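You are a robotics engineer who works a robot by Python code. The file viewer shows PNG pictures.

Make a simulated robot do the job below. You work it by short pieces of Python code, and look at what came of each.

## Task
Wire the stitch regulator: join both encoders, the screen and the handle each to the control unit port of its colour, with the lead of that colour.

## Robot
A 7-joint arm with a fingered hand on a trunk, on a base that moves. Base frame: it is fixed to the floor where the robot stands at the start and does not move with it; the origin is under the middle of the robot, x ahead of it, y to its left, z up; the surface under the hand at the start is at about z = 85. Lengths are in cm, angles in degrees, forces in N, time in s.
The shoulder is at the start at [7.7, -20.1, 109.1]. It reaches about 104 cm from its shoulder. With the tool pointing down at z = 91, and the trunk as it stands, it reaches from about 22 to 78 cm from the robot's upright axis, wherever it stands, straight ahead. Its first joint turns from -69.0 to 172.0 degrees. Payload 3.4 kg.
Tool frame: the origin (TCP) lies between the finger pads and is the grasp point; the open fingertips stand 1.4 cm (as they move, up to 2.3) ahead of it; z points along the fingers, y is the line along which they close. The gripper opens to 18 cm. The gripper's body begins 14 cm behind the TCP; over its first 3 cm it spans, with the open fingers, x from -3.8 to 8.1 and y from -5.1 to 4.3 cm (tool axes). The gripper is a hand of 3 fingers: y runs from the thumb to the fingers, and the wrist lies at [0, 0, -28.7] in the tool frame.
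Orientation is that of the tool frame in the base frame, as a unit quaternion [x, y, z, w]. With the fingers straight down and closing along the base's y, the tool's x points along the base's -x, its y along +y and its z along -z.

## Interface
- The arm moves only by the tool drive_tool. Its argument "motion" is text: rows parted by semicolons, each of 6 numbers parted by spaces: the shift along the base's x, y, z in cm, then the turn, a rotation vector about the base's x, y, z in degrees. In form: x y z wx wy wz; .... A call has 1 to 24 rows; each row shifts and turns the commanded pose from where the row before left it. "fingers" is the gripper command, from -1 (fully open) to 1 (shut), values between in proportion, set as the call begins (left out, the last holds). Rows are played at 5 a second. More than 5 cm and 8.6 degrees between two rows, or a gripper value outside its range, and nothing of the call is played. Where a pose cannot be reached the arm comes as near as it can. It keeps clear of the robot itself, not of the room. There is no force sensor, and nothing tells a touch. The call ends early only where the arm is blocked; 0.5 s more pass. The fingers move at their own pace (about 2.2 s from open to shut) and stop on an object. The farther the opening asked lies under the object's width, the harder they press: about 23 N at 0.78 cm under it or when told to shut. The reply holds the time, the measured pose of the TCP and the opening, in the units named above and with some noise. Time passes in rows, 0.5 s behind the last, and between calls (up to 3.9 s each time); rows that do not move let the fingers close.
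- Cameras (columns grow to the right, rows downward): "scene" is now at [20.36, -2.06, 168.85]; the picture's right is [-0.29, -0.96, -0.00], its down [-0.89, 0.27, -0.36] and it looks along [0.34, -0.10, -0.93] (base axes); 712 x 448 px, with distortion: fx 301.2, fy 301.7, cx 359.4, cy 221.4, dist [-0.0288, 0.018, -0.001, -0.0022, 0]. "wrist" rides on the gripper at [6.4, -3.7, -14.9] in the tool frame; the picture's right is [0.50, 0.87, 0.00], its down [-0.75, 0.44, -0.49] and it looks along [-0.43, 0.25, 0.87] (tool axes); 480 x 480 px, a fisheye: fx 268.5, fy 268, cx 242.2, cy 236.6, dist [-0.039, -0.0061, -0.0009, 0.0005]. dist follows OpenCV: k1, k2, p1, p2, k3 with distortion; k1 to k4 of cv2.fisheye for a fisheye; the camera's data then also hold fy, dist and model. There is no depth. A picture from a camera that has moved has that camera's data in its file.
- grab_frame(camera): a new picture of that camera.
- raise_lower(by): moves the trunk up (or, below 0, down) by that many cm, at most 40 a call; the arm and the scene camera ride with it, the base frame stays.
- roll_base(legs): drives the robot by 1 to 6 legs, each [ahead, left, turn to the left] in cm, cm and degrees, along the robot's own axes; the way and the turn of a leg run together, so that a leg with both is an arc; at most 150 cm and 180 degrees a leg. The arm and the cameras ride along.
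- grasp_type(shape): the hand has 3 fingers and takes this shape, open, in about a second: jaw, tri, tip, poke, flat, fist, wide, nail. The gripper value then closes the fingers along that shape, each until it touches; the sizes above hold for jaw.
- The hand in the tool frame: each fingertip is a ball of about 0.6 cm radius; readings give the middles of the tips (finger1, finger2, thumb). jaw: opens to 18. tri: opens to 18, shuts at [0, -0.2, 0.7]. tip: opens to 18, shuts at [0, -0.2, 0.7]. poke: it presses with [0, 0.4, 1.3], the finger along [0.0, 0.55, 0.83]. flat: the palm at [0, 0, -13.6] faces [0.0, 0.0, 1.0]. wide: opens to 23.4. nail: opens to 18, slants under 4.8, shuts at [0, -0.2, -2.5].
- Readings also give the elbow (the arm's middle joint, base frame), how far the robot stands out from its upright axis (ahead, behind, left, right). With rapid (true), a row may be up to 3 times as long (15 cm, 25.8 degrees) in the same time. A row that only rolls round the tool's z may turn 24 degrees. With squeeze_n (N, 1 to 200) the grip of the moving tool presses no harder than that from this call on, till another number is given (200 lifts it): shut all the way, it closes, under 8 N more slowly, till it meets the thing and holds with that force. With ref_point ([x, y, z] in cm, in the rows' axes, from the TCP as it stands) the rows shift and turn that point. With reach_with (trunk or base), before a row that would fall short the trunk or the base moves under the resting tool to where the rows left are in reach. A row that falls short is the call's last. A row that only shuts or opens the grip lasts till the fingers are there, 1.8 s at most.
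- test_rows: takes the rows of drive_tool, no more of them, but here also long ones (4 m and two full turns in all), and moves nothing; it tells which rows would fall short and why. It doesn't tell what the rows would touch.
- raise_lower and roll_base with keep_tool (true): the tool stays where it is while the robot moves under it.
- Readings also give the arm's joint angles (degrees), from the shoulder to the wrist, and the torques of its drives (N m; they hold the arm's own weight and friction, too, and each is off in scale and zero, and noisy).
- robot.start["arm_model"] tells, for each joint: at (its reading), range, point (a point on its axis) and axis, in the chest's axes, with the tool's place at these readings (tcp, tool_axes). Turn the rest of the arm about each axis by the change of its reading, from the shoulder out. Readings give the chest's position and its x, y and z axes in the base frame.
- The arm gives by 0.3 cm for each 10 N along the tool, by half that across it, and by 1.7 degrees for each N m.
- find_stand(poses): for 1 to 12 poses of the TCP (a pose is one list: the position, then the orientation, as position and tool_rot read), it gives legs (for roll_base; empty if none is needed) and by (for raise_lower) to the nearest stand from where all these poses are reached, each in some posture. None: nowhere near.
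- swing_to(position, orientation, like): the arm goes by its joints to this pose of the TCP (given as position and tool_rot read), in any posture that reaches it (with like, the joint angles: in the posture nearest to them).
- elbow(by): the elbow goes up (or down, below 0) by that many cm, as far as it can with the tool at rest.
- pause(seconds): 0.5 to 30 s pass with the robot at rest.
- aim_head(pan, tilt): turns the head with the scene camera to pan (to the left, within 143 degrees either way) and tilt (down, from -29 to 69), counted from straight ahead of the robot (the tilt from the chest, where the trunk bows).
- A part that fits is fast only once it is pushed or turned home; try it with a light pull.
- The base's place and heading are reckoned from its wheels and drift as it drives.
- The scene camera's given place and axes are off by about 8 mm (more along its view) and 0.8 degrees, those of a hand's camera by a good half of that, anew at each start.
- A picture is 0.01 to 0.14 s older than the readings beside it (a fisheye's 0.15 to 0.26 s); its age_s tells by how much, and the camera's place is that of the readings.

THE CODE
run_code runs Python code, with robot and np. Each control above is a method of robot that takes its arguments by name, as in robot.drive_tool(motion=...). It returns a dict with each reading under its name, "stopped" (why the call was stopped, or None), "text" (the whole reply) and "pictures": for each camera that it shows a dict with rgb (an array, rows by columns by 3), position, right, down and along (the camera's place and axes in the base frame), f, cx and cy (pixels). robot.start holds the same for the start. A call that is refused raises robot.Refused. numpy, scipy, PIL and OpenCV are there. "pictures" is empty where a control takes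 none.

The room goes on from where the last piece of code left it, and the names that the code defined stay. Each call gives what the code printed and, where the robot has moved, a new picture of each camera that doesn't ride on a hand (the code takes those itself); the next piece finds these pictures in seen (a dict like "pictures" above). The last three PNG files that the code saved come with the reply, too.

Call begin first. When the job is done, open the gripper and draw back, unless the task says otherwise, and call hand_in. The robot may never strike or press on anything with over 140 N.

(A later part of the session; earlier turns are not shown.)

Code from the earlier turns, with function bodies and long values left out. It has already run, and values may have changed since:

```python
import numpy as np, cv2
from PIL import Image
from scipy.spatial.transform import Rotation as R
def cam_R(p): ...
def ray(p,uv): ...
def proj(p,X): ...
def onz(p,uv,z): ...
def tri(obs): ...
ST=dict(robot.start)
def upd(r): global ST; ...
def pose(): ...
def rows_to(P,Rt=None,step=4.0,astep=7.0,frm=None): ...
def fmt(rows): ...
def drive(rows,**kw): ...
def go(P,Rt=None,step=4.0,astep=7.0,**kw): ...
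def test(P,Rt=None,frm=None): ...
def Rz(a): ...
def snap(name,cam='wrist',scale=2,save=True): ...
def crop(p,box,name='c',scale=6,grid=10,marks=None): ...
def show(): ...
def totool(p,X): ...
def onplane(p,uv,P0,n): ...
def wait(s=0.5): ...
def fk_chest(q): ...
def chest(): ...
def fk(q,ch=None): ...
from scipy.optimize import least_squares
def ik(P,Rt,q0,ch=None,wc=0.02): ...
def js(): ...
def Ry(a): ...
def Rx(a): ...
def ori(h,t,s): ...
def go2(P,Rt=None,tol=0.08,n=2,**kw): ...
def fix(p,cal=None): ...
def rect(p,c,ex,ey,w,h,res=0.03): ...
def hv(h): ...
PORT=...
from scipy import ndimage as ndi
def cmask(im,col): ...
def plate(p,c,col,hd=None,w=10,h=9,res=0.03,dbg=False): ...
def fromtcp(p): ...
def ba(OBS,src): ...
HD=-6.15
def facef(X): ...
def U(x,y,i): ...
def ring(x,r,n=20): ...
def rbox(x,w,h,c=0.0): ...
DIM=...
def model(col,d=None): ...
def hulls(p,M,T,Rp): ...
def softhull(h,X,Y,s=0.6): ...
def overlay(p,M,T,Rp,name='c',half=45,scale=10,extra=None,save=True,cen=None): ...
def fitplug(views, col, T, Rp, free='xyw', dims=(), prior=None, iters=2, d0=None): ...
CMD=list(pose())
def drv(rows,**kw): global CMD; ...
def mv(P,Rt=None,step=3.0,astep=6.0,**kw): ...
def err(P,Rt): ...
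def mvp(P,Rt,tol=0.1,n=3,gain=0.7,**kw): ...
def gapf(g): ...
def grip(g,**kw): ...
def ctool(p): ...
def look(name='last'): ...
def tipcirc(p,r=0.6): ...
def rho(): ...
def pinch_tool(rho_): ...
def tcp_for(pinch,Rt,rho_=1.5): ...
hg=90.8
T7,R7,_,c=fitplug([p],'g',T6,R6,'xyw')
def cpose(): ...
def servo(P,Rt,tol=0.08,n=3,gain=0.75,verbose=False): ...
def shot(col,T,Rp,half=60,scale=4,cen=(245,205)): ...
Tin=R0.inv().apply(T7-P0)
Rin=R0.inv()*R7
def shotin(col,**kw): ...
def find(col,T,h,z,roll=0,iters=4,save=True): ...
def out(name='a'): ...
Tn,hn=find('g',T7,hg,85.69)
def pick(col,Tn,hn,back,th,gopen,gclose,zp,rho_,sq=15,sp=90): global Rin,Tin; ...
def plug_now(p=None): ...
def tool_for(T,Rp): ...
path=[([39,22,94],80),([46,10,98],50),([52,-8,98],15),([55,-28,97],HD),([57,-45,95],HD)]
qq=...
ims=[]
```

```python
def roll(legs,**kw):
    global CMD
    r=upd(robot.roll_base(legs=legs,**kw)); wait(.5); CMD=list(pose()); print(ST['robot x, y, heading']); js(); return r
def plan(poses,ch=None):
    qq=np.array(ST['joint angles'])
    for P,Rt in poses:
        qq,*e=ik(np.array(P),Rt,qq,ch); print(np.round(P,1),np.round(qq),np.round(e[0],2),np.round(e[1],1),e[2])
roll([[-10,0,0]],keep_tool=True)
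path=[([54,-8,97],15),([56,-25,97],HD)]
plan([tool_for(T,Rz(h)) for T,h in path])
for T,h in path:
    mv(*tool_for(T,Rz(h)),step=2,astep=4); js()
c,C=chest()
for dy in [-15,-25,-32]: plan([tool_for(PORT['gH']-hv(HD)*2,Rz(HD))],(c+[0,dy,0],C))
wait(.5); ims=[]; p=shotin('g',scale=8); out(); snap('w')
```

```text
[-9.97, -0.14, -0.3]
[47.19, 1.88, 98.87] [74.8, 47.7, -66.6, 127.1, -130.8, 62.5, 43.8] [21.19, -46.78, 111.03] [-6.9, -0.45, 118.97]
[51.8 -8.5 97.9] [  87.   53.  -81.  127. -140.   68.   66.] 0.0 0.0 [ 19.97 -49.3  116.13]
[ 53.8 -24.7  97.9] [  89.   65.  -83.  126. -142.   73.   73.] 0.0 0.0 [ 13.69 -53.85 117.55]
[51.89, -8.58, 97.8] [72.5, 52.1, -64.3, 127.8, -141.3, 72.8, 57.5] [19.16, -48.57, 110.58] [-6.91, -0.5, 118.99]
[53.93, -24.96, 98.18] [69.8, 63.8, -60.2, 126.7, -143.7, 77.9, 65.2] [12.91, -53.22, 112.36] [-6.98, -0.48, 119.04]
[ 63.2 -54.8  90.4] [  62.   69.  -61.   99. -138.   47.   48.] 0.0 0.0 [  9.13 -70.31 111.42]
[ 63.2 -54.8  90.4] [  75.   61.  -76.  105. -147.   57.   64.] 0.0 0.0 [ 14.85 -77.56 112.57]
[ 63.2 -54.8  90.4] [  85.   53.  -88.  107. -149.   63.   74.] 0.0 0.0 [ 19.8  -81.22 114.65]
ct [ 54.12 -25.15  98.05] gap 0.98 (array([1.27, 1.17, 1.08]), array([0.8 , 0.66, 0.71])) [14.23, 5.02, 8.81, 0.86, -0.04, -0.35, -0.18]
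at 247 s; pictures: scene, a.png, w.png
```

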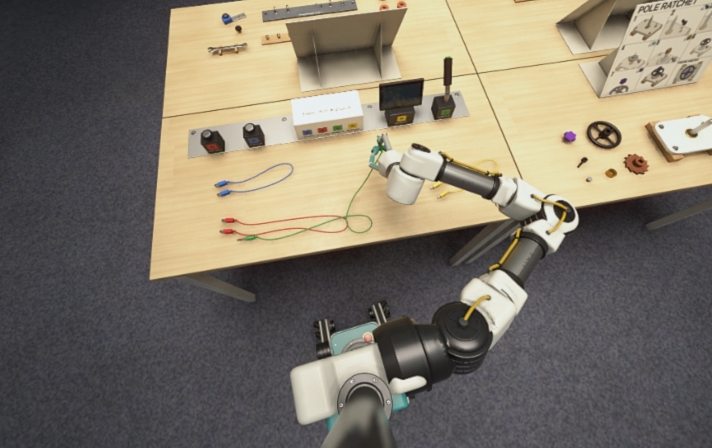

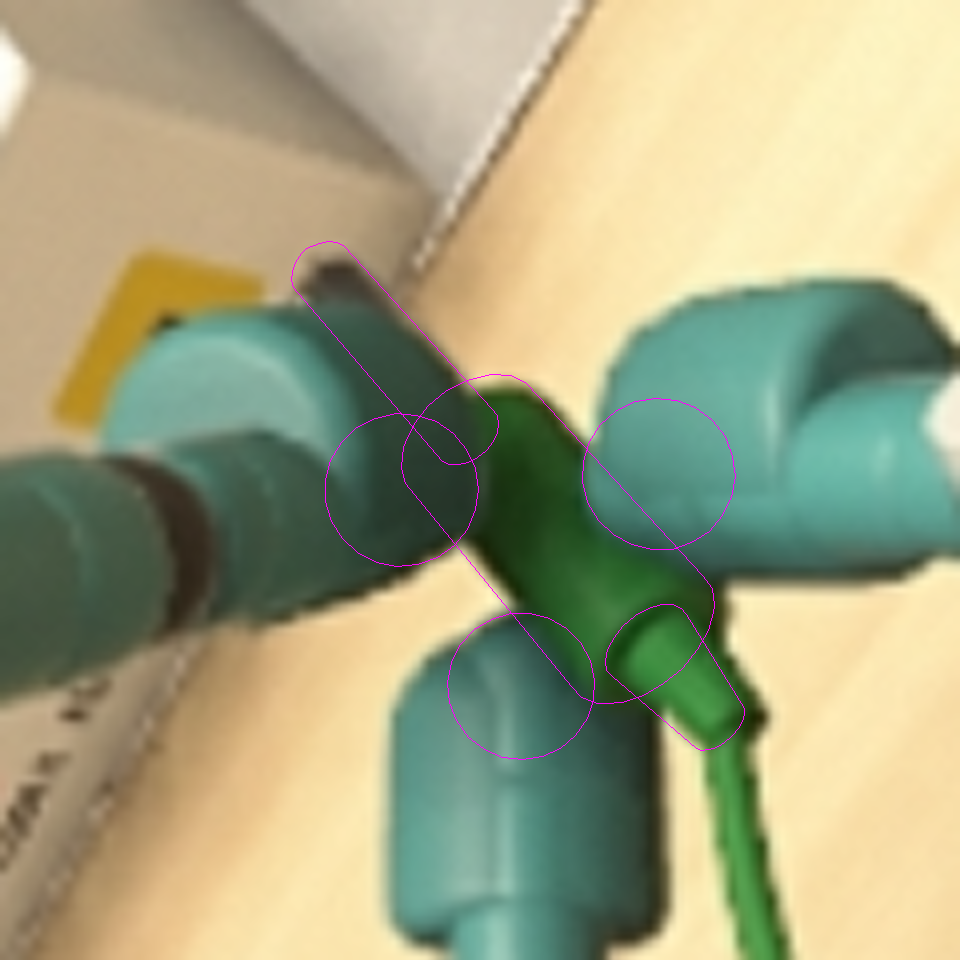

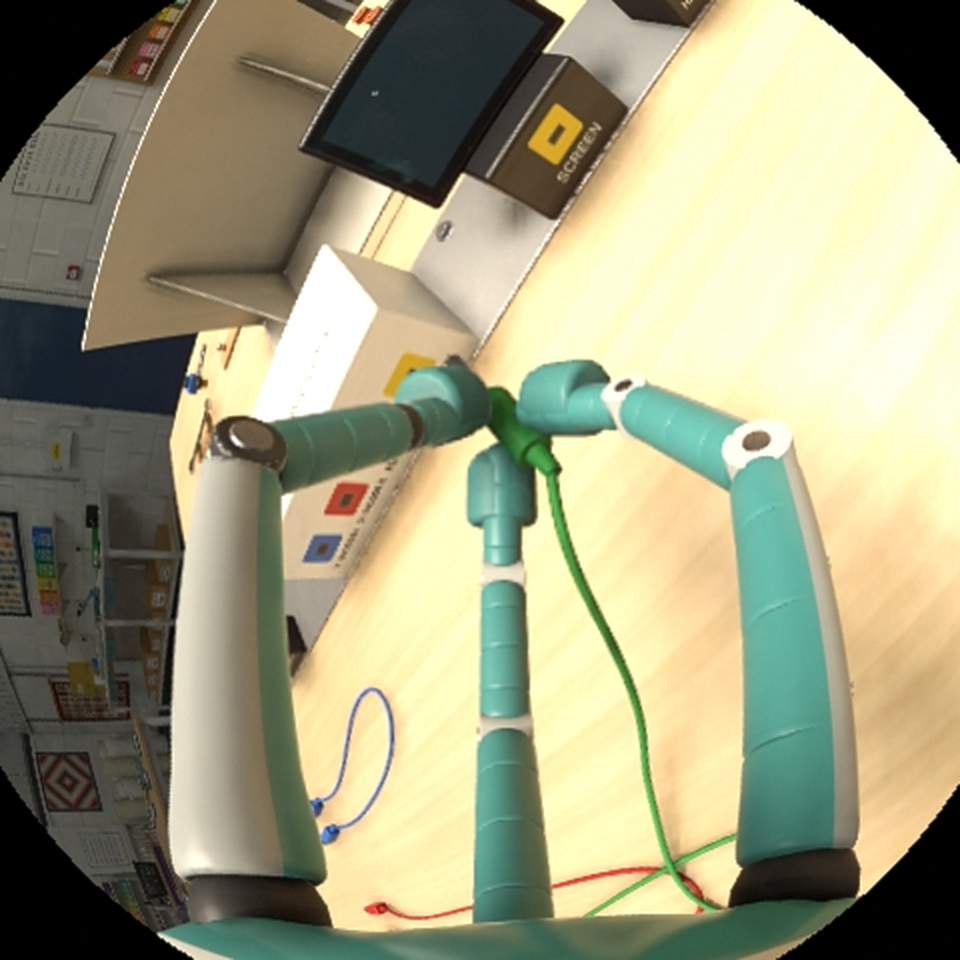

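```python
mv(*tool_for([57,-38,96],Rz(HD)),step=1.5); js()
s_a=snap('sa','scene',save=False)
roll([[0,-25,0]],keep_tool=True)
mv(*tool_for([57,-48,94],Rz(HD)),step=1.5); js()
wait(.5); ims=[]; p=shotin('g',scale=8); out(); snap('w')
```

```text
[54.71, -37.68, 96.96] [64.3, 80.0, -58.6, 118.5, -135.7, 56.0, 54.6] [3.66, -57.16, 115.95] [-7.0, -0.64, 119.24]
[-9.51, -25.06, -0.3]
[54.49, -38.26, 96.9] [72.8, 43.9, -65.1, 124.1, -152.0, 92.6, 71.7] [22.55, -70.0, 109.1] [-7.07, -25.73, 118.95]
[54.88, -47.38, 94.87] [68.4, 58.4, -62.9, 124.5, -149.0, 78.9, 67.0] [15.34, -76.36, 110.25] [-7.11, -25.68, 118.98]
ct [ 55.04 -47.59  94.73] gap 0.93 (array([1.07, 1.15, 1.08]), array([0.74, 0.73, 0.71])) [15.95, 4.92, 9.17, 1.8, -0.09, -0.27, -0.15]
at 261 s; pictures: scene, a.png, w.png
```

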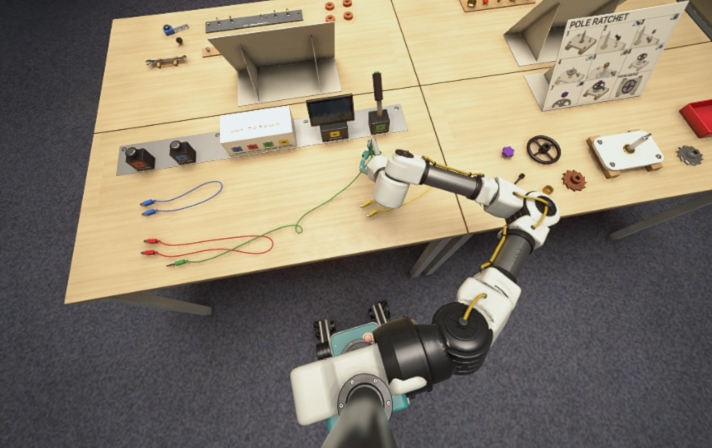

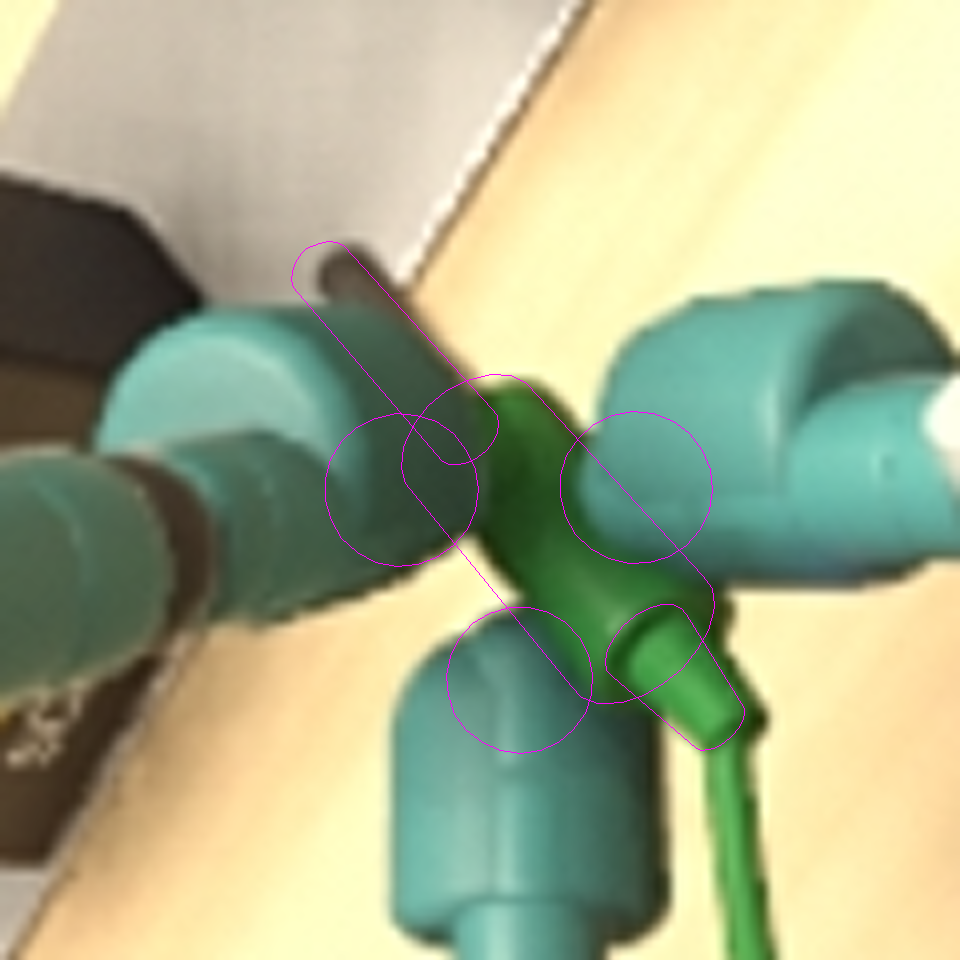

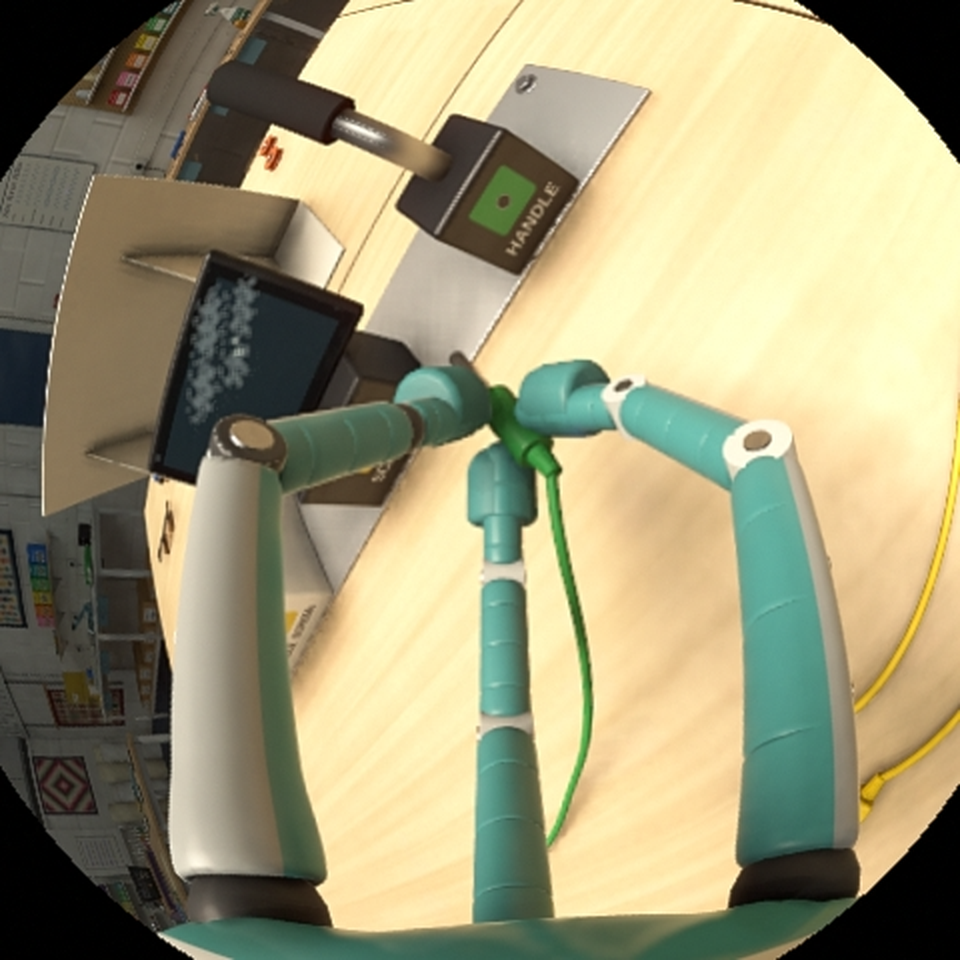

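```python
def refit(p,pts,back,sig=(.15,.07,.12,5,2.5),T0=None,R0=None):
    # pts: list of (model point, pixel); rotation about the pinch point
    P,Rc=p['ct']; T0=Tin if T0 is None else T0; R0=Rin if R0 is None else R0
    piv=np.array([-back,0,0.])
    def un(x):
        dR=R.from_euler('ZY',[x[4],x[3]],degrees=True); Rn=R0*dR
        return T0+R0.apply(piv+x[:3])-Rn.apply(piv),Rn
    def f(x):
        Tn,Rn=un(x); res=[(proj(p,P+Rc.apply(Tn+Rn.apply(m)))[0]-np.array(uv))/0.4 for m,uv in pts]
        return np.r_[np.concatenate(res),x/np.array(sig)]
    s=least_squares(f,np.zeros(5)); print('refit dx,dy,dz,pitchdown,yaw',s.x,'res',s.fun[:-5]*.4)
    return un(s.x)
Tin0,Rin0=Tin.copy(),Rin
Tin,Rin=refit(p,[([2.64,0,0],(228,178.5)),([-3.8,0,0],(276.6,234.3))],1.9,T0=Tin0,R0=Rin0)
def port_view(k,p,w=7):
    d=plate(p,PORT[k],k[0],w=w,h=w)
    Xz=onz(p,d['uv'],PORT[k][2])[0]
    print(k,'onplane',d['X'],'onz',Xz,'size',np.round(d['size'],2),round(d['fill'],2)); return (p,d['uv'])
ob=[port_view('gH',p)]
for T in [[59,-52,92],[60,-55,93.5],[58,-53,89.5]]:
    mv(*tool_for(T,Rz(HD)),step=1.5); wait(.5); p=look(); ob.append(port_view('gH',p))
print(tri(ob))
ims=[]; p=shotin('g',scale=6,half=80,cen=(235,170)); out()
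```

```text
refit dx,dy,dz,pitchdown,yaw [-0.02 -0.09 -0.14  0.6  -0.05] res [-0.06  0.05 -0.11  0.09]
gH onplane [ 67.45 -55.19  89.33] onz [ 67.24 -55.17  89.48] size [3.41 2.8 ] 0.98
gH onplane [ 67.46 -55.03  89.26] onz [ 67.16 -55.05  89.48] size [3.45 2.82] 0.98
gH onplane [ 67.44 -55.23  89.44] onz [ 67.4  -55.24  89.48] size [3.39 2.82] 0.91
gH onplane [ 67.46 -55.04  89.42] onz [ 67.36 -55.05  89.48] size [3.42 2.88] 0.99
(array([ 67.36, -55.12,  89.43]), [array([-0.5,  0.3]), array([-0.3, -1.1]), array([0.1, 1.3]), array([ 0.8, -0.6])])
ct [ 55.99 -52.42  90.52] gap 0.97 (array([1.07, 1.15, 1.08]), array([0.74, 0.73, 0.71])) [14.89, 7.18, 9.3, 2.34, 0.01, -0.41, -0.15]
at 267 s; pictures: scene, a.png
```

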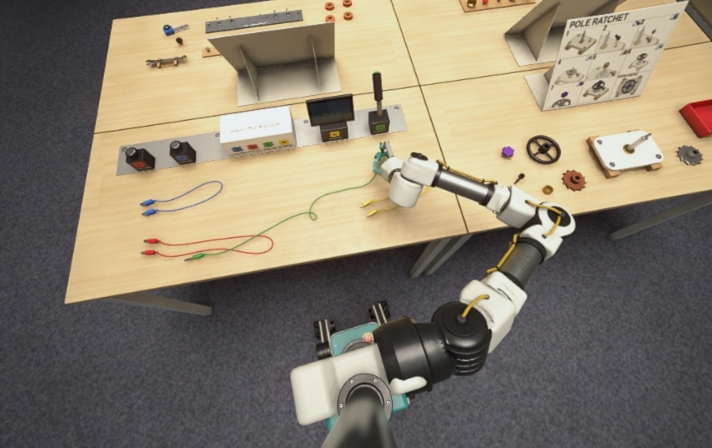

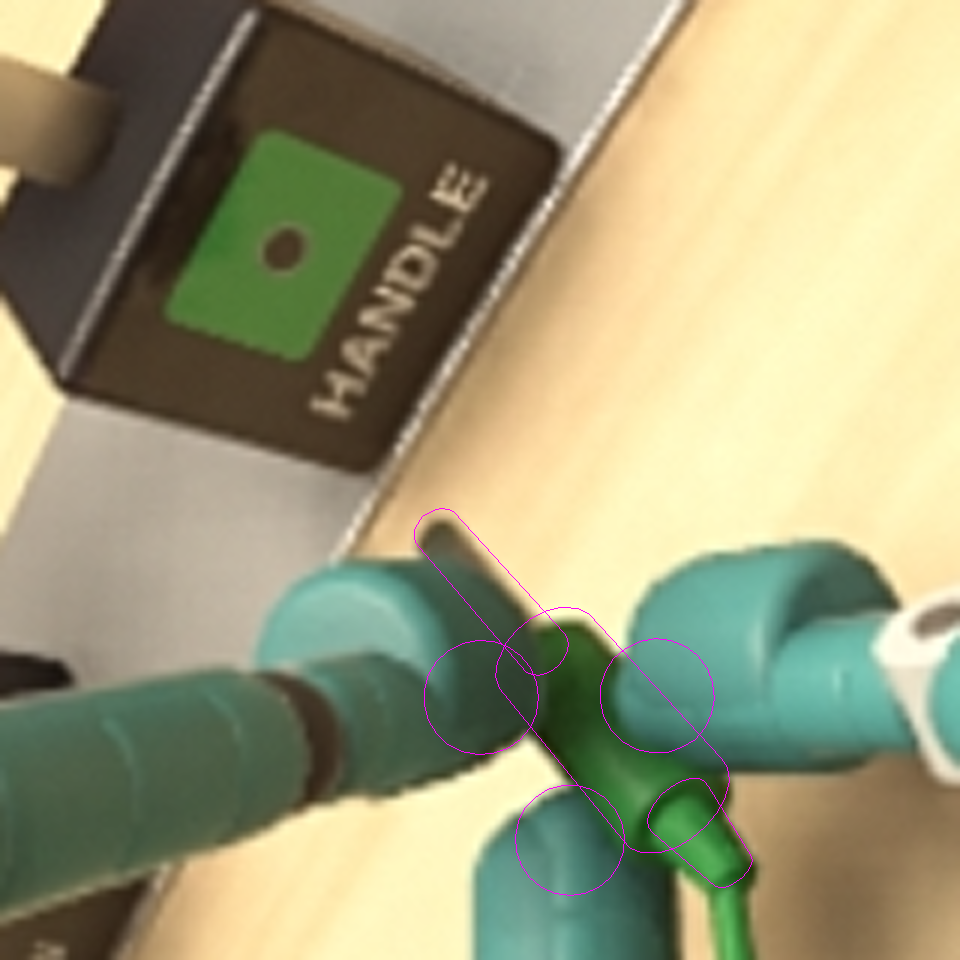

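```python
PORT['gH']=np.array([67.38,-55.1,89.42])
def at_depth(k,d,off=(0,0),Rp=None):
    # plug tip end d cm inside the port (negative: in front); off=(left,up)
    col=k[0]; Rp=Rz(HD) if Rp is None else Rp
    tipP=PORT[k]+hv(HD)*d+hv(HD+90)*off[0]+np.array([0,0,off[1]])
    return tool_for(tipP-Rp.apply([DIM[col]['tl'],0,0]),Rp)
def port_marks(k,p):
    col=k[0]; ex=hv(HD-90); ez=np.array([0,0,1.]); c=PORT[k]
    pl=proj(p,[c+ex*a*1.7+ez*b*1.4 for a,b in [(-1,-1),(1,-1),(1,1),(-1,1)]])
    if col=='g': th=np.linspace(0,2*np.pi,16); ho=proj(p,c+.35*(np.cos(th)[:,None]*ex+np.sin(th)[:,None]*ez))
    else: w,h=(.65,.45) if col!='y' else (.69,.32); ho=proj(p,[c+ex*a*w+ez*b*h for a,b in [(-1,-1),(1,-1),(1,1),(-1,1)]])
    return [pl,ho]
def tip_rel(k,p=None):
    T,Rp=plug_now(p); d=T+Rp.apply([DIM[k[0]]['tl'],0,0])-PORT[k]
    return np.array([d@hv(HD),d@hv(HD+90),d[2]])
def view(k,scale=6,half=40,cen=(238,195),draw=True):
    wait(.5); p=look(); T,Rp=plug_now(p); col=k[0]
    print('tip depth,left,up',tip_rel(k,p),'cmd-meas',CMD[0]-p['ct'][0],'gap',ST['finger_gap'],'tq',ST['joint torques'])
    if draw: ims.append(overlay(p,model(col),T,Rp,half=half,scale=scale,extra=port_marks(k,p),cen=cen,save=False))
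    else: ims.append(cv2.resize(p['rgb'][cen[1]-half:cen[1]+half,cen[0]-half:cen[0]+half],None,fx=scale,fy=scale,interpolation=cv2.INTER_CUBIC))
    return p
ims=[]
print(servo(*at_depth('gH',-2.5),n=2)); p=view('gH',cen=(228,180),half=45,scale=8); port_view('gH',p)
print(servo(*at_depth('gH',-0.8),n=3)); p=view('gH',cen=(228,180),half=45,scale=8)
out()
```

```text
(array([0.2 , 0.09, 0.04]), array([0.15, 0.21, 0.25]))
tip depth,left,up [-2.71 -0.13 -0.04] cmd-meas [-0.05 -0.12  0.02] gap 0.95 tq [15.64, 6.07, 9.58, 2.14, 0.08, -0.37, -0.19]
gH onplane [ 67.37 -55.18  89.46] onz [ 67.44 -55.16  89.42] size [3.45 2.88] 0.97
(array([ 0.09, -0.19, -0.09]), array([0.02, 0.26, 0.22]))
tip depth,left,up [-0.88  0.17  0.05] cmd-meas [-0.1  -0.3  -0.22] gap 0.92 tq [16.4, 6.31, 9.83, 2.21, 0.06, -0.37, -0.14]
at 274 s; pictures: scene, a.png
```

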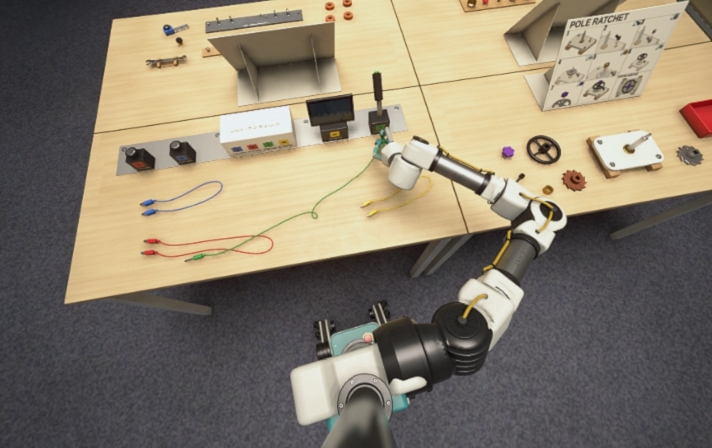

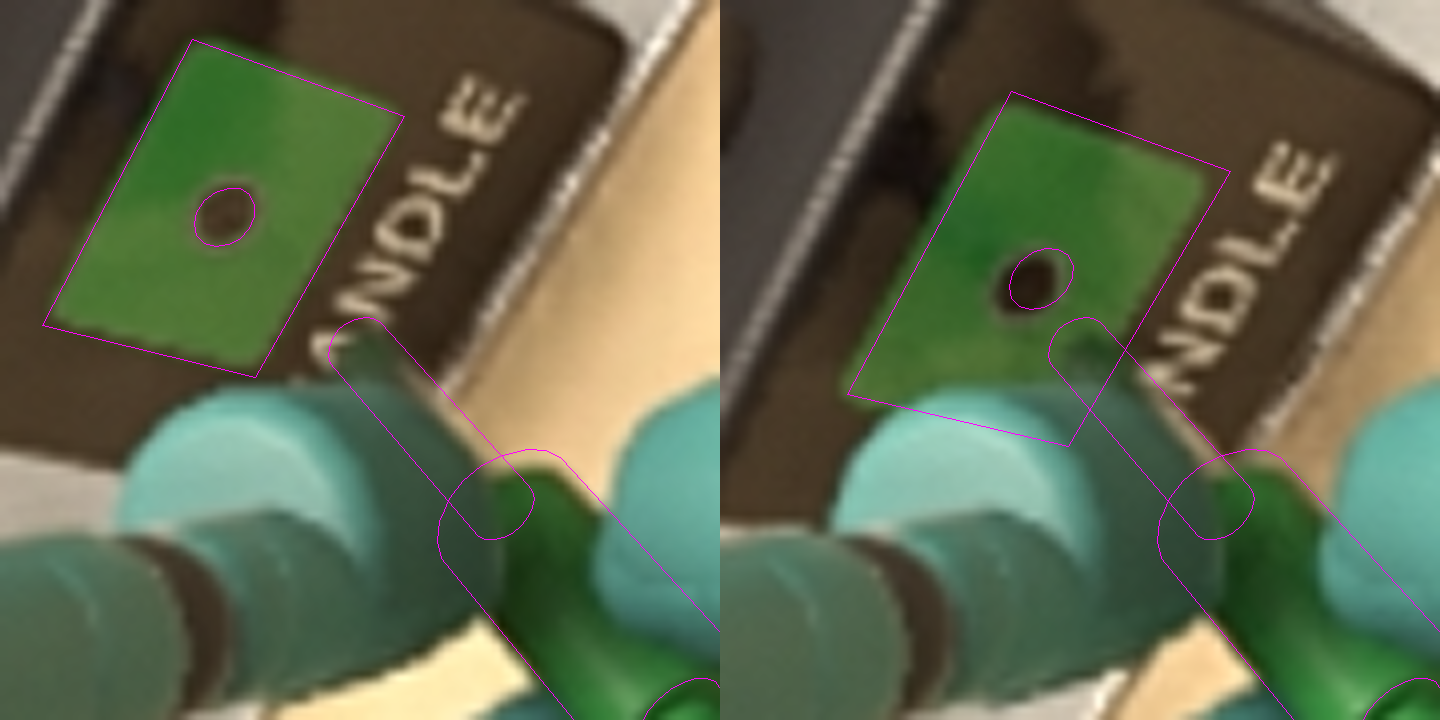

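```python
def tealmask(im):
    h=cv2.cvtColor(im,cv2.COLOR_RGB2HSV).astype(int); return (h[...,0]>=66)&(h[...,0]<=97)&(h[...,1]>35)
def platescore(im,col):
    f=im.astype(float)+8; s=f.sum(-1); r,g,b=[f[...,i]/s for i in range(3)]
    return dict(g=(g-r-0.02)/0.12, r=(r-g-0.14)/0.2, b=(b-r+0.10)/0.2, y=((r+g)/2-b-0.2)/0.14)[col].clip(0,1)
def port_fit(k,p,held=True,res=0.03,rng=0.7,dbg=False):
    col=k[0]; ex=hv(HD-90); ey=np.array([0,0,-1.]); c=PORT[k]
    occ=ndi.binary_dilation(ndi.binary_opening(tealmask(p['rgb']),iterations=1),iterations=3).astype(np.uint8)
    if held:
        T,Rp=plug_now(p)
        for h in hulls(p,model(col),T,Rp).values():
            m=np.zeros((480,480),np.uint8); cv2.fillConvexPoly(m,np.round(h).astype(np.int32),1); occ|=ndi.binary_dilation(m,iterations=3).astype(np.uint8)
    im,xs,ys=rect(p,c,ex,ey,5.2,4.6,res); q=dict(p); q['rgb']=occ*255; w=rect(q,c,ex,ey,5.2,4.6,res)[0]<60
    a=platescore(im,col); X,Y=np.meshgrid(xs,ys)
    hw,hh=dict(g=(.39,.39),r=(.7,.5),b=(.7,.5),y=(.73,.36))[col]
    def sd(X,Y,a_,b_,r): qx=np.abs(X)-a_+r; qy=np.abs(Y)-b_+r; return np.hypot(np.maximum(qx,0),np.maximum(qy,0))+np.minimum(np.maximum(qx,qy),0)-r
    def f(x):
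        m=1/(1+np.exp(sd(X-x[0],Y-x[1],1.7+x[2],1.4+x[2],.2)/.05))/(1+np.exp(-sd(X-x[0],Y-x[1],hw,hh,.38 if col=='g' else .05)/.05))
        return np.r_[((m-a)*w).ravel(),x[2]*50]
    best=min([(np.sum(f([u,v,0])**2),u,v) for u in np.arange(-rng,rng+.01,.175) for v in np.arange(-rng,rng+.01,.175)])
    s=least_squares(f,[best[1],best[2],0])
    if dbg: Image.fromarray(np.hstack([im,np.dstack([(a*255*w+128*~w).astype(np.uint8)]*3)])).resize((1044,462)).save('dbg.png')
    return c+ex*s.x[0]+ey*s.x[1],s.x[2],np.mean(w)
def rel(k,p):
    X,gr,vis=port_fit(k,p); T,Rp=plug_now(p); d=T+Rp.apply([DIM[k[0]]['tl'],0,0])-X
    return np.array([d@hv(HD),d@hv(HD+90),d[2]])
print(port_fit('gH',p,dbg=True),rel('gH',p))
Tin=Tin+Rin.apply([-.08,0,-.04])
def step_to(k,d,p,gain=0.8,off=(0,0)):
    e=rel(k,p); dv=hv(HD)*(d-e[0])-hv(HD+90)*(e[1]-off[0])*gain-np.array([0,0,(e[2]-off[1])*gain])
    n=int(max(1,np.ceil(np.linalg.norm(dv)/0.25))); drv([np.r_[dv/n,0,0,0]]*n)
ims=[]
for d in [-.5,-.2,.15]:
    step_to('gH',d,p); p=view('gH',cen=(235,190),half=40,scale=6); print(' rel',rel('gH',p))
out()
```

```text
(array([ 67.39, -55.  ,  89.57]), np.float64(-0.04024673738066217), np.float64(0.7085012688460964)) [-0.88  0.07 -0.1 ]
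tip depth,left,up [-0.42  0.08 -0.01] cmd-meas [-0.18 -0.26 -0.09] gap 1.0 tq [16.13, 6.55, 9.67, 2.49, 0.06, -0.35, -0.17]
 rel [-0.42  0.05 -0.13]
tip depth,left,up [-0.25 -0.15  0.14] cmd-meas [-0.1  -0.07 -0.14] gap 1.0 tq [16.48, 6.8, 9.63, 2.29, 0.12, -0.41, -0.19]
 rel [-0.25 -0.15  0.14]
tip depth,left,up [0.29 0.16 0.16] cmd-meas [-0.27 -0.24 -0.27] gap 1.0 tq [16.83, 6.28, 9.34, 2.45, 0.13, -0.4, -0.18]
 rel [0.29 0.15 0.05]
at 278 s; pictures: scene, dbg.png, a.png
```

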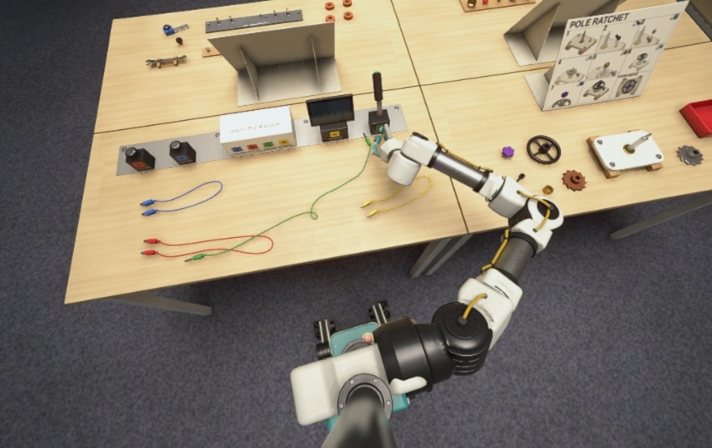

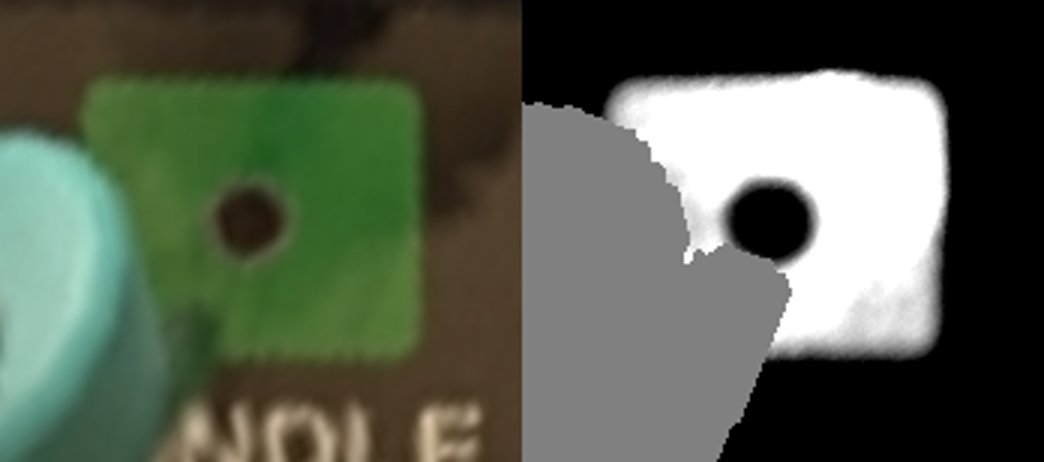

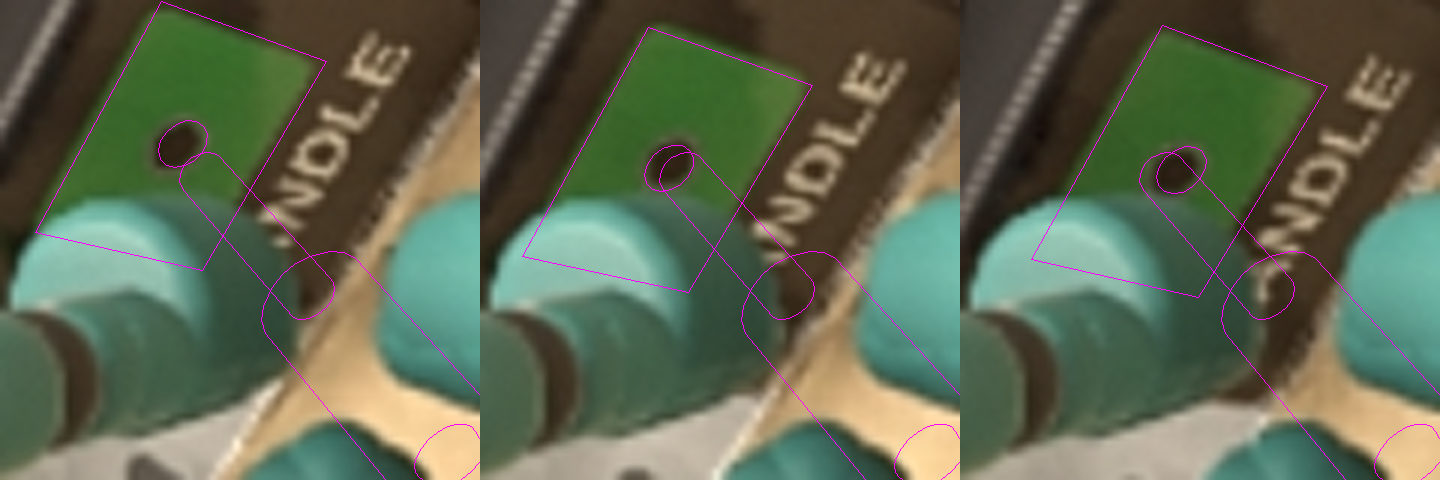

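```python
mv(CMD[0]-hv(HD)*5+[0,0,2],step=2)
grip(5,squeeze_n=200)
mv([57,-52,95],ori(HD,30,90)); wait(.5); p=look('w'); snap('w'); js()
```

```text
[57.07, -51.69, 95.23] [78.4, 54.7, -62.2, 99.8, -118.8, 84.9, 45.1] [18.15, -75.08, 113.37] [-7.07, -25.63, 118.9]
at 282 s; pictures: scene, w.png
```

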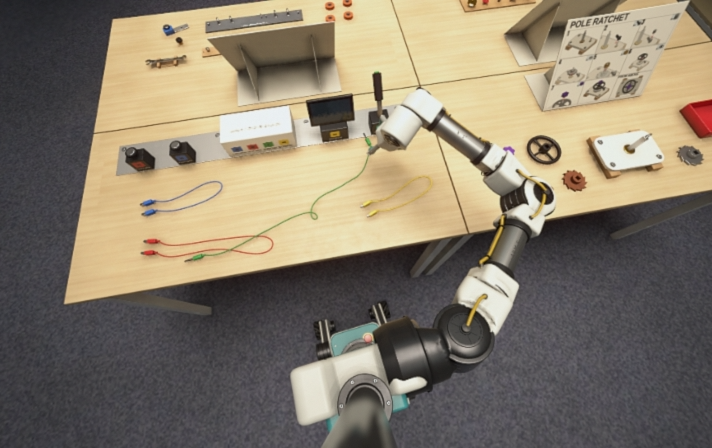

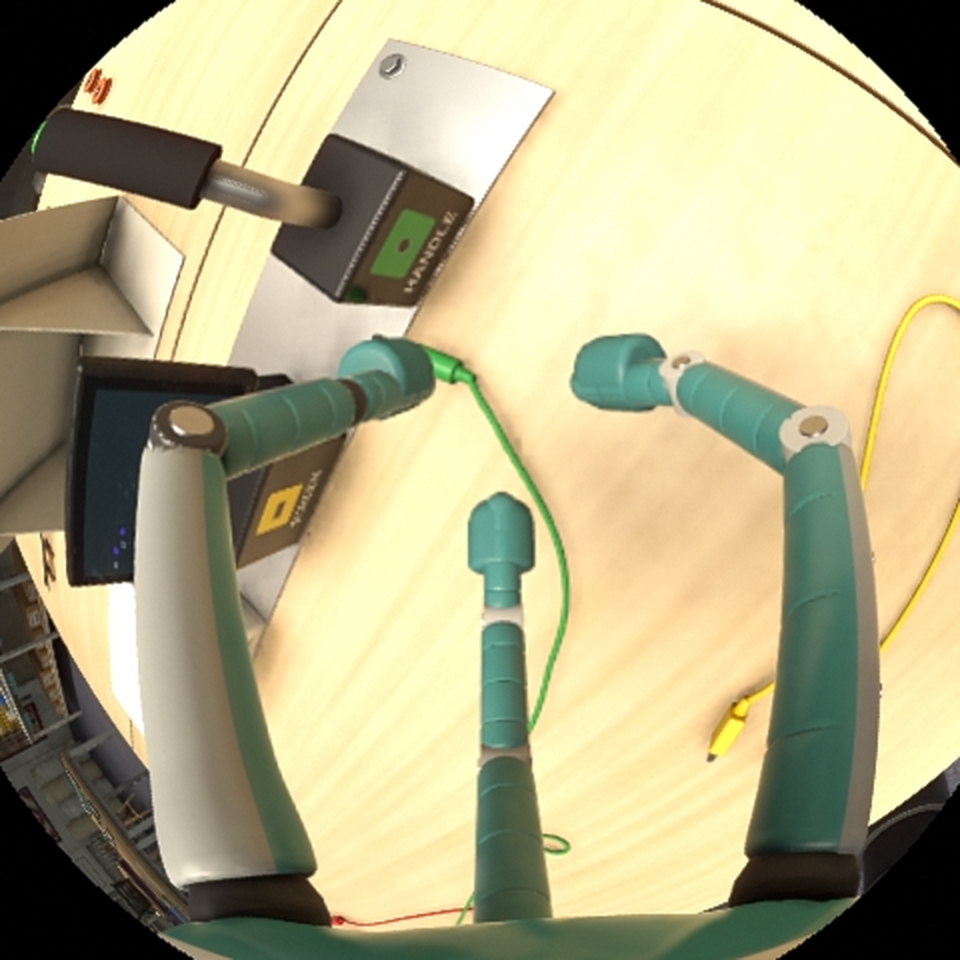

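```python
print(onz(p,(220,181),85.7),onz(p,(236,189),85.7))
mv([60,-51,92],ori(0,40,90)); wait(.5); pa=look('ga')
mv([60,-50.5,91],ori(0,45,140)); wait(.5); pb=look('gb')
ims=[]
for q in [pa,pb]:
    uv=proj(q,[66,-50,85.7])[0].astype(int); ims.append(cv2.resize(q['rgb'][uv[1]-60:uv[1]+60,uv[0]-60:uv[0]+60],None,fx=6,fy=6,interpolation=cv2.INTER_CUBIC)); print(uv-60)
out()
```

```text
[[ 64.96 -49.95  85.7 ]] [[ 62.94 -50.11  85.7 ]]
[180 121]
[183 117]
at 287 s; pictures: scene, a.png
```

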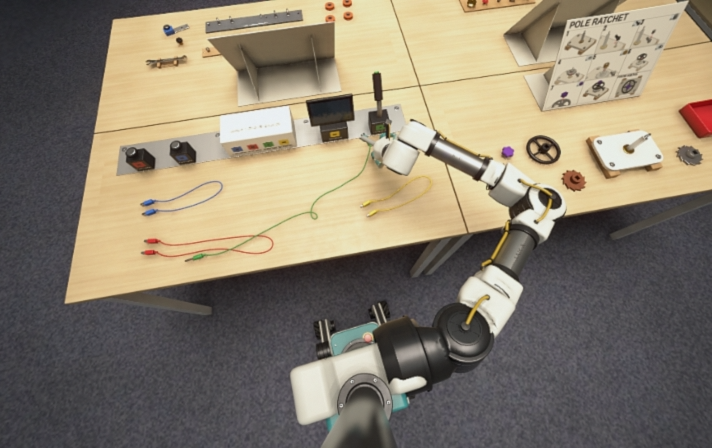

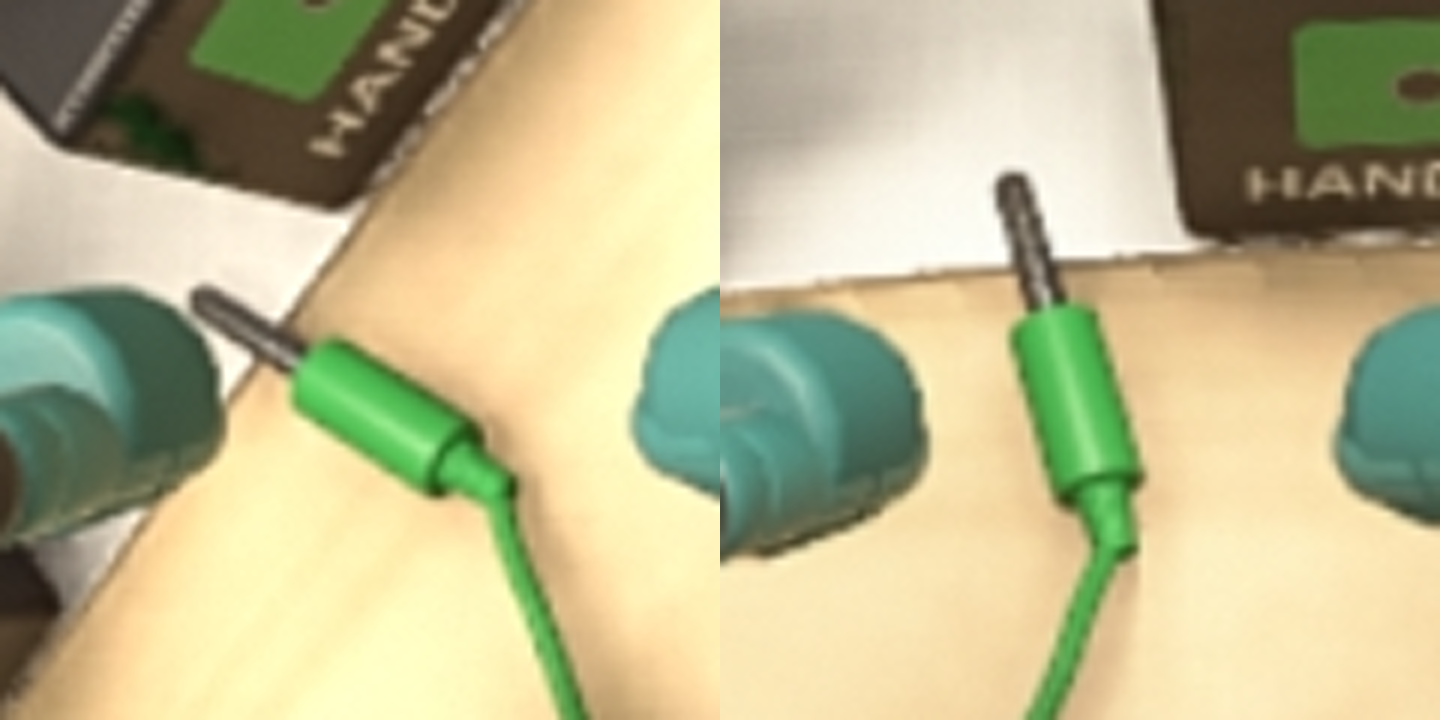

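```python
def U(x,y,o,s=6): return (o[0]+x/s-.5,o[1]+y/s-.5)
A,e=tri([(pa,U(208,301,(180,121))),(pb,U(1013-720,188,(183,117)))]); print(A,e)
B,e=tri([(pa,U(503,489,(180,121))),(pb,U(1117-720,545,(183,117)))]); print(B,e,np.linalg.norm(A-B))
h=np.degrees(np.arctan2(*(A-B)[[1,0]]))
Tn,Rn,_,c=fitplug([pa,pb],'g',A-hv(h)*2.64,Rz(h),'xyzwp',iters=3); print(Tn,Rn.as_euler('ZYX',degrees=True))
ims=[overlay(q,model('g'),Tn,Rn,half=45,scale=7,save=False) for q in [pa,pb]]; out()
print(tri([(pa,U(345,208,(180,121))),(pb,U(1192-720,240,(183,117)))]))
```

```text
[ 68.91 -49.26  86.27] [array([-0.6, -0.5]), array([-0. ,  0.8])]
[ 62.81 -50.07  86.22] [array([-0.7, -0.7]), array([-0.1,  1. ])] 6.156576185814167
[ 66.35 -49.59  86.27] [7.47 3.35 0.  ]
(array([ 67.6 , -51.81,  86.1 ]), [array([-0.2, -0.2]), array([-0. ,  0.3])])
at 287 s; pictures: a.png
```

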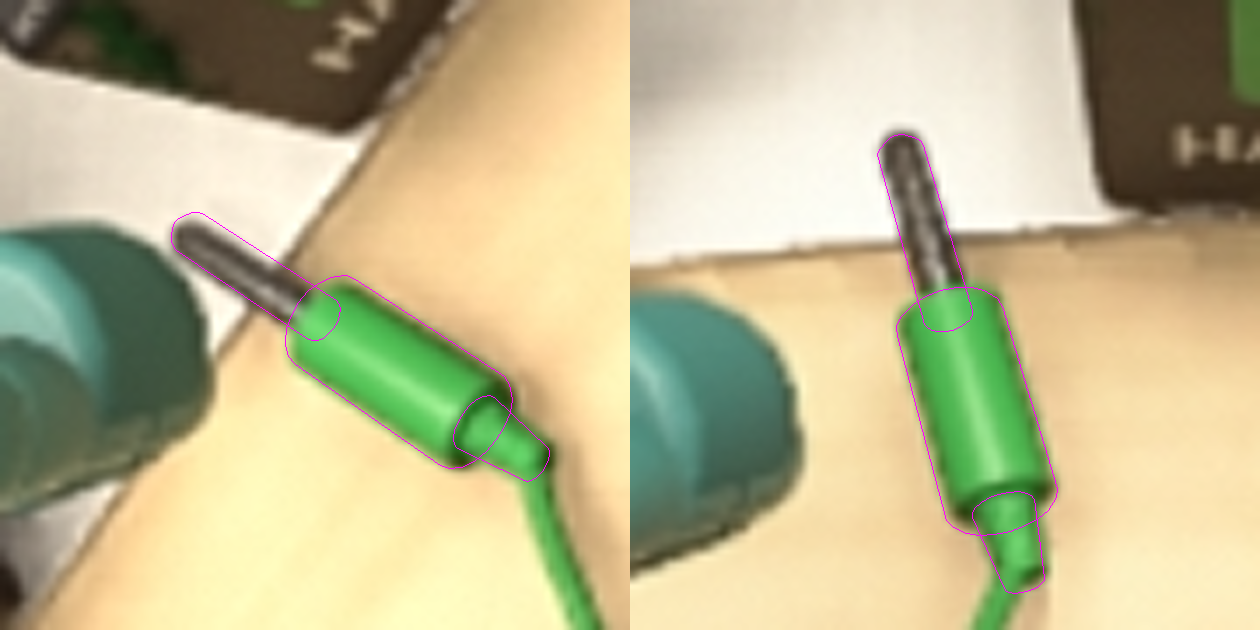

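```python
ims=[]
grip(2.5); wait(.5)
h=6.5; T0=onz(pa,proj(pa,Tn)[0],85.7)[0]
Rt=ori(h,55,90); pin=T0-hv(h)*2.0; pin[2]=85.6
mv(tcp_for(pin,Rt,1.35)+[0,0,4]-hv(h)*1,Rt); servo(tcp_for(pin,Rt,1.35)+[0,0,1.7],Rt,n=2)
Tn,hn=find('g',T0,h,85.7)
Rt=ori(hn,55,90); pin=Tn-hv(hn)*2.0; pin[2]=85.6; Pg=tcp_for(pin,Rt,1.35)
servo(Pg+[0,0,.9],Rt,n=2)
Tn,hn=find('g',Tn,hn,85.7)
pin=Tn-hv(hn)*2.0; pin[2]=85.6; Pg=tcp_for(pin,Rt,1.35)
e=Pg-cpose()[0]; print(e)
for i in range(4):
    drv([np.r_[e[0]/4,e[1]/4,e[2]/4-.05,0,0,0]]); P,Rc=cpose(); print(P,CMD[0]-P,ST['joint torques'],rho(),'ball z',(P+Rc.apply(ST['fingertips']))[:,2])
wait(.5);p=shot('g',Tn,Rz(hn)); out()
```

```text
find [ 66.71 -49.49  85.7 ] 6.9 49.3
find [ 66.66 -49.5   85.7 ] 6.8 57.4
[-0.02 -0.04 -0.95]
[ 64.42 -49.89  87.24] [-0.11 -0.18 -0.12] [16.91, 7.47, 9.51, 2.4, 0.28, -0.58, -0.23] (array([1.93, 1.82, 1.87]), array([0.68, 0.67, 0.67])) ball z [86.03 86.14 88.39]
[ 64.47 -49.97  86.87] [-0.17 -0.11 -0.05] [16.87, 6.77, 9.93, 2.6, 0.32, -0.6, -0.1] (array([1.93, 1.82, 1.87]), array([0.68, 0.67, 0.67])) ball z [85.67 85.77 88.02]
[ 64.55 -49.91  86.68] [-0.26 -0.17 -0.15] [15.68, 6.37, 8.61, 2.39, 0.52, -0.4, -0.14] (array([1.91, 1.75, 1.87]), array([0.68, 0.68, 0.67])) ball z [85.65 85.69 87.84]
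[ 64.46 -49.96  86.66] [-0.17 -0.14 -0.41] [14.46, 6.5, 7.01, 1.12, 0.72, 0.1, -0.21] (array([1.71, 1.75, 1.87]), array([0.75, 0.68, 0.67])) ball z [85.69 85.67 87.81]
ct [ 64.47 -49.92  86.72] gap 2.26 (array([1.8 , 1.87, 1.87]), array([0.59, 0.87, 0.67])) [13.73, 7.0, 6.67, 1.53, 0.81, 0.28, -0.2]
at 296 s; pictures: scene, a.png
```

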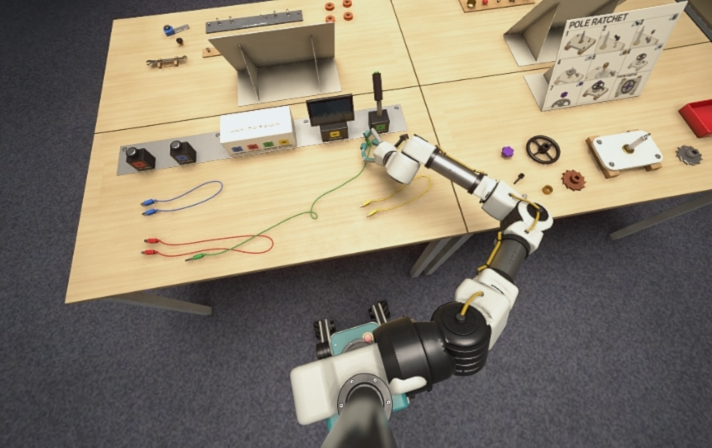

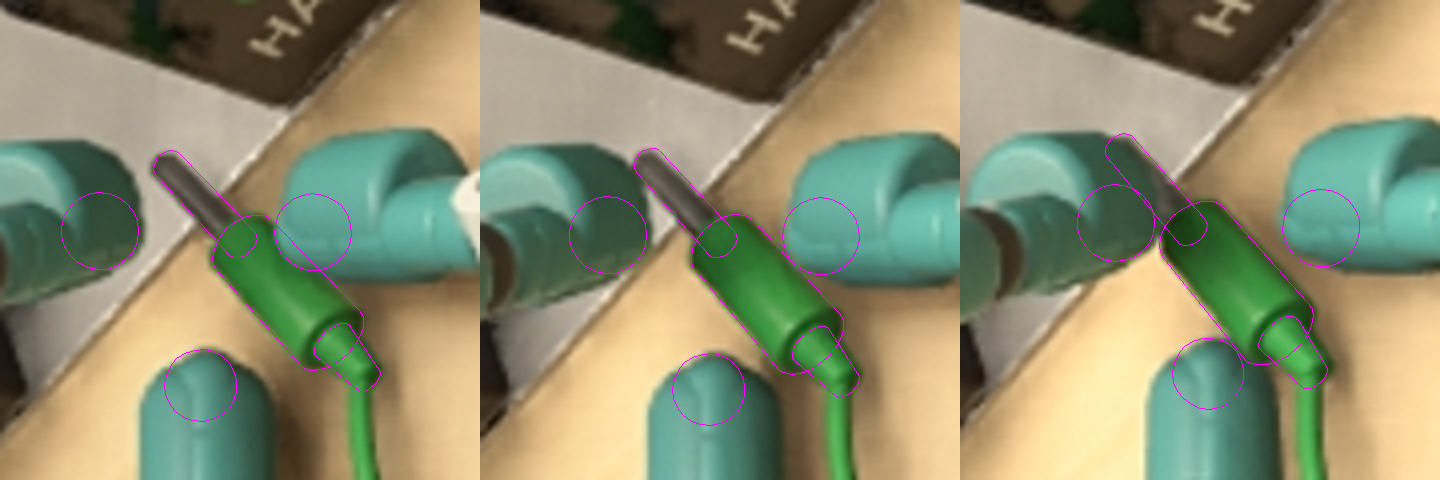

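```python
def colscore(im,col):
    f=im.astype(float)+6; s=f.sum(-1); r,g,b=[f[...,i]/s for i in range(3)]
    return dict(g=(g-np.maximum(r,b)-0.02)/0.17, r=(r-g-0.16)/0.25, b=(b-r+0.10)/0.28, y=(np.minimum(r,g)-b-0.17)/0.11)[col].clip(0,1)
def autofit(p,col,back,T0,R0,sig=(.15,.08,.12,5,2.5),front=True,verbose=True,roll=False):
    P,Rc=p['ct']; M=model(col); piv=np.array([-back,0,0.])
    hs=hulls(p,M,P+Rc.apply(T0),Rc*R0); al=np.vstack([hs['body'],hs['rel']]); x0,y0=np.floor(al.min(0)-8).astype(int); x1,y1=np.ceil(al.max(0)+8).astype(int)
    X,Y=np.meshgrid(np.arange(x0,x1),np.arange(y0,y1)); im=p['rgb'][y0:y1,x0:x1]
    a=colscore(im,col); occ=ndi.binary_dilation(ndi.binary_opening(tealmask(im),iterations=1),iterations=1)
    w=(~occ)*1.0
    # far fingers lie behind the plug: plug pixels always count
    w[a>.8]=1
    if not front:
        d=proj(p,[P+Rc.apply(T0),P+Rc.apply(T0+R0.apply([-DIM[col]['L'],0,0]))]); u=d[1]-d[0]
        w*= (((X-d[0,0])*u[0]+(Y-d[0,1])*u[1])/(u@u))>0.45
    def un(x):
        Rn=R0*R.from_euler('ZYX',[x[4],x[3],x[5]],degrees=True); return T0+R0.apply(piv+x[:3])-Rn.apply(piv),Rn
    sg=np.r_[sig,4 if roll else .01]
    def f(x):
        Tn,Rn=un(x*sg); h=hulls(p,dict(body=M['body'],rel=M['rel']),P+Rc.apply(Tn),Rc*Rn)
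        m=np.maximum(softhull(h['body'],X,Y),softhull(h['rel'],X,Y)); return np.r_[((m-a)*w).ravel()*0.9,x]
    s=least_squares(f,np.zeros(6),max_nfev=12)
    Tn,Rn=un(s.x*sg); h=hulls(p,M,P+Rc.apply(Tn),Rc*Rn); m=softhull(h['body'],X,Y)>.9
    pres=(a[m&(w>0)]>.5).mean()
    if verbose: print(' autofit dx,dy,dz,pitchdown,yaw,roll',s.x*sg,'present',round(pres,2))
    return Tn,Rn,pres
ims=[]
grip(1.25,squeeze_n=4); wait(.5); p=shot('g',Tn,Rz(hn))
P0,R0=p['ct']; Tin=R0.inv().apply(Tn-P0); Rin=R0.inv()*Rz(hn)
# centre on the pinch
c=Tin+Rin.apply([-2.0,0,0]); print('plug axis at pinch (tool)',c,'tips',ST['fingertips']); Tin=Tin-[c[0],0,0]
Tin0,Rin0=Tin.copy(),Rin
autofit(p,'g',2.0,Tin0,Rin0)
mv(CMD[0]+[0,0,1.3],step=.4,squeeze_n=15); wait(.5); p=shotin('g'); autofit(p,'g',2.0,Tin0,Rin0)
wait(3); p=shotin('g'); autofit(p,'g',2.0,Tin0,Rin0)
out()
```

```text
ct [ 64.5  -49.93  86.56] gap 1.15 (array([1.28, 1.32, 1.23]), array([0.87, 0.74, 0.79])) [15.29, 7.22, 7.73, 2.08, 0.74, -0.17, -0.21]
plug axis at pinch (tool) [-0.18  0.59  0.65] tips [[1.2, 0.44, 0.87], [-1.19, 0.58, 0.74], [0.07, -1.23, 0.79]]
 autofit dx,dy,dz,pitchdown,yaw,roll [ 0.06 -0.04 -0.05 -0.1  -0.12  0.  ] present 0.99
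ct [ 64.4  -49.89  87.89] gap 1.17 (array([1.32, 1.21, 1.23]), array([0.71, 0.7 , 0.79])) [17.19, 7.26, 9.7, 2.85, 0.35, -0.59, -0.15]
 autofit dx,dy,dz,pitchdown,yaw,roll [-0.09 -0.06 -0.11  0.98 -2.69  0.  ] present 0.99
ct [ 64.4  -49.89  87.88] gap 1.28 (array([1.28, 1.21, 1.23]), array([0.71, 0.7 , 0.79])) [17.44, 6.92, 9.71, 3.17, 0.34, -0.63, -0.15]
 autofit dx,dy,dz,pitchdown,yaw,roll [-0.09 -0.04 -0.1   1.15 -1.82  0.  ] present 0.99
at 303 s; pictures: scene, a.png
```

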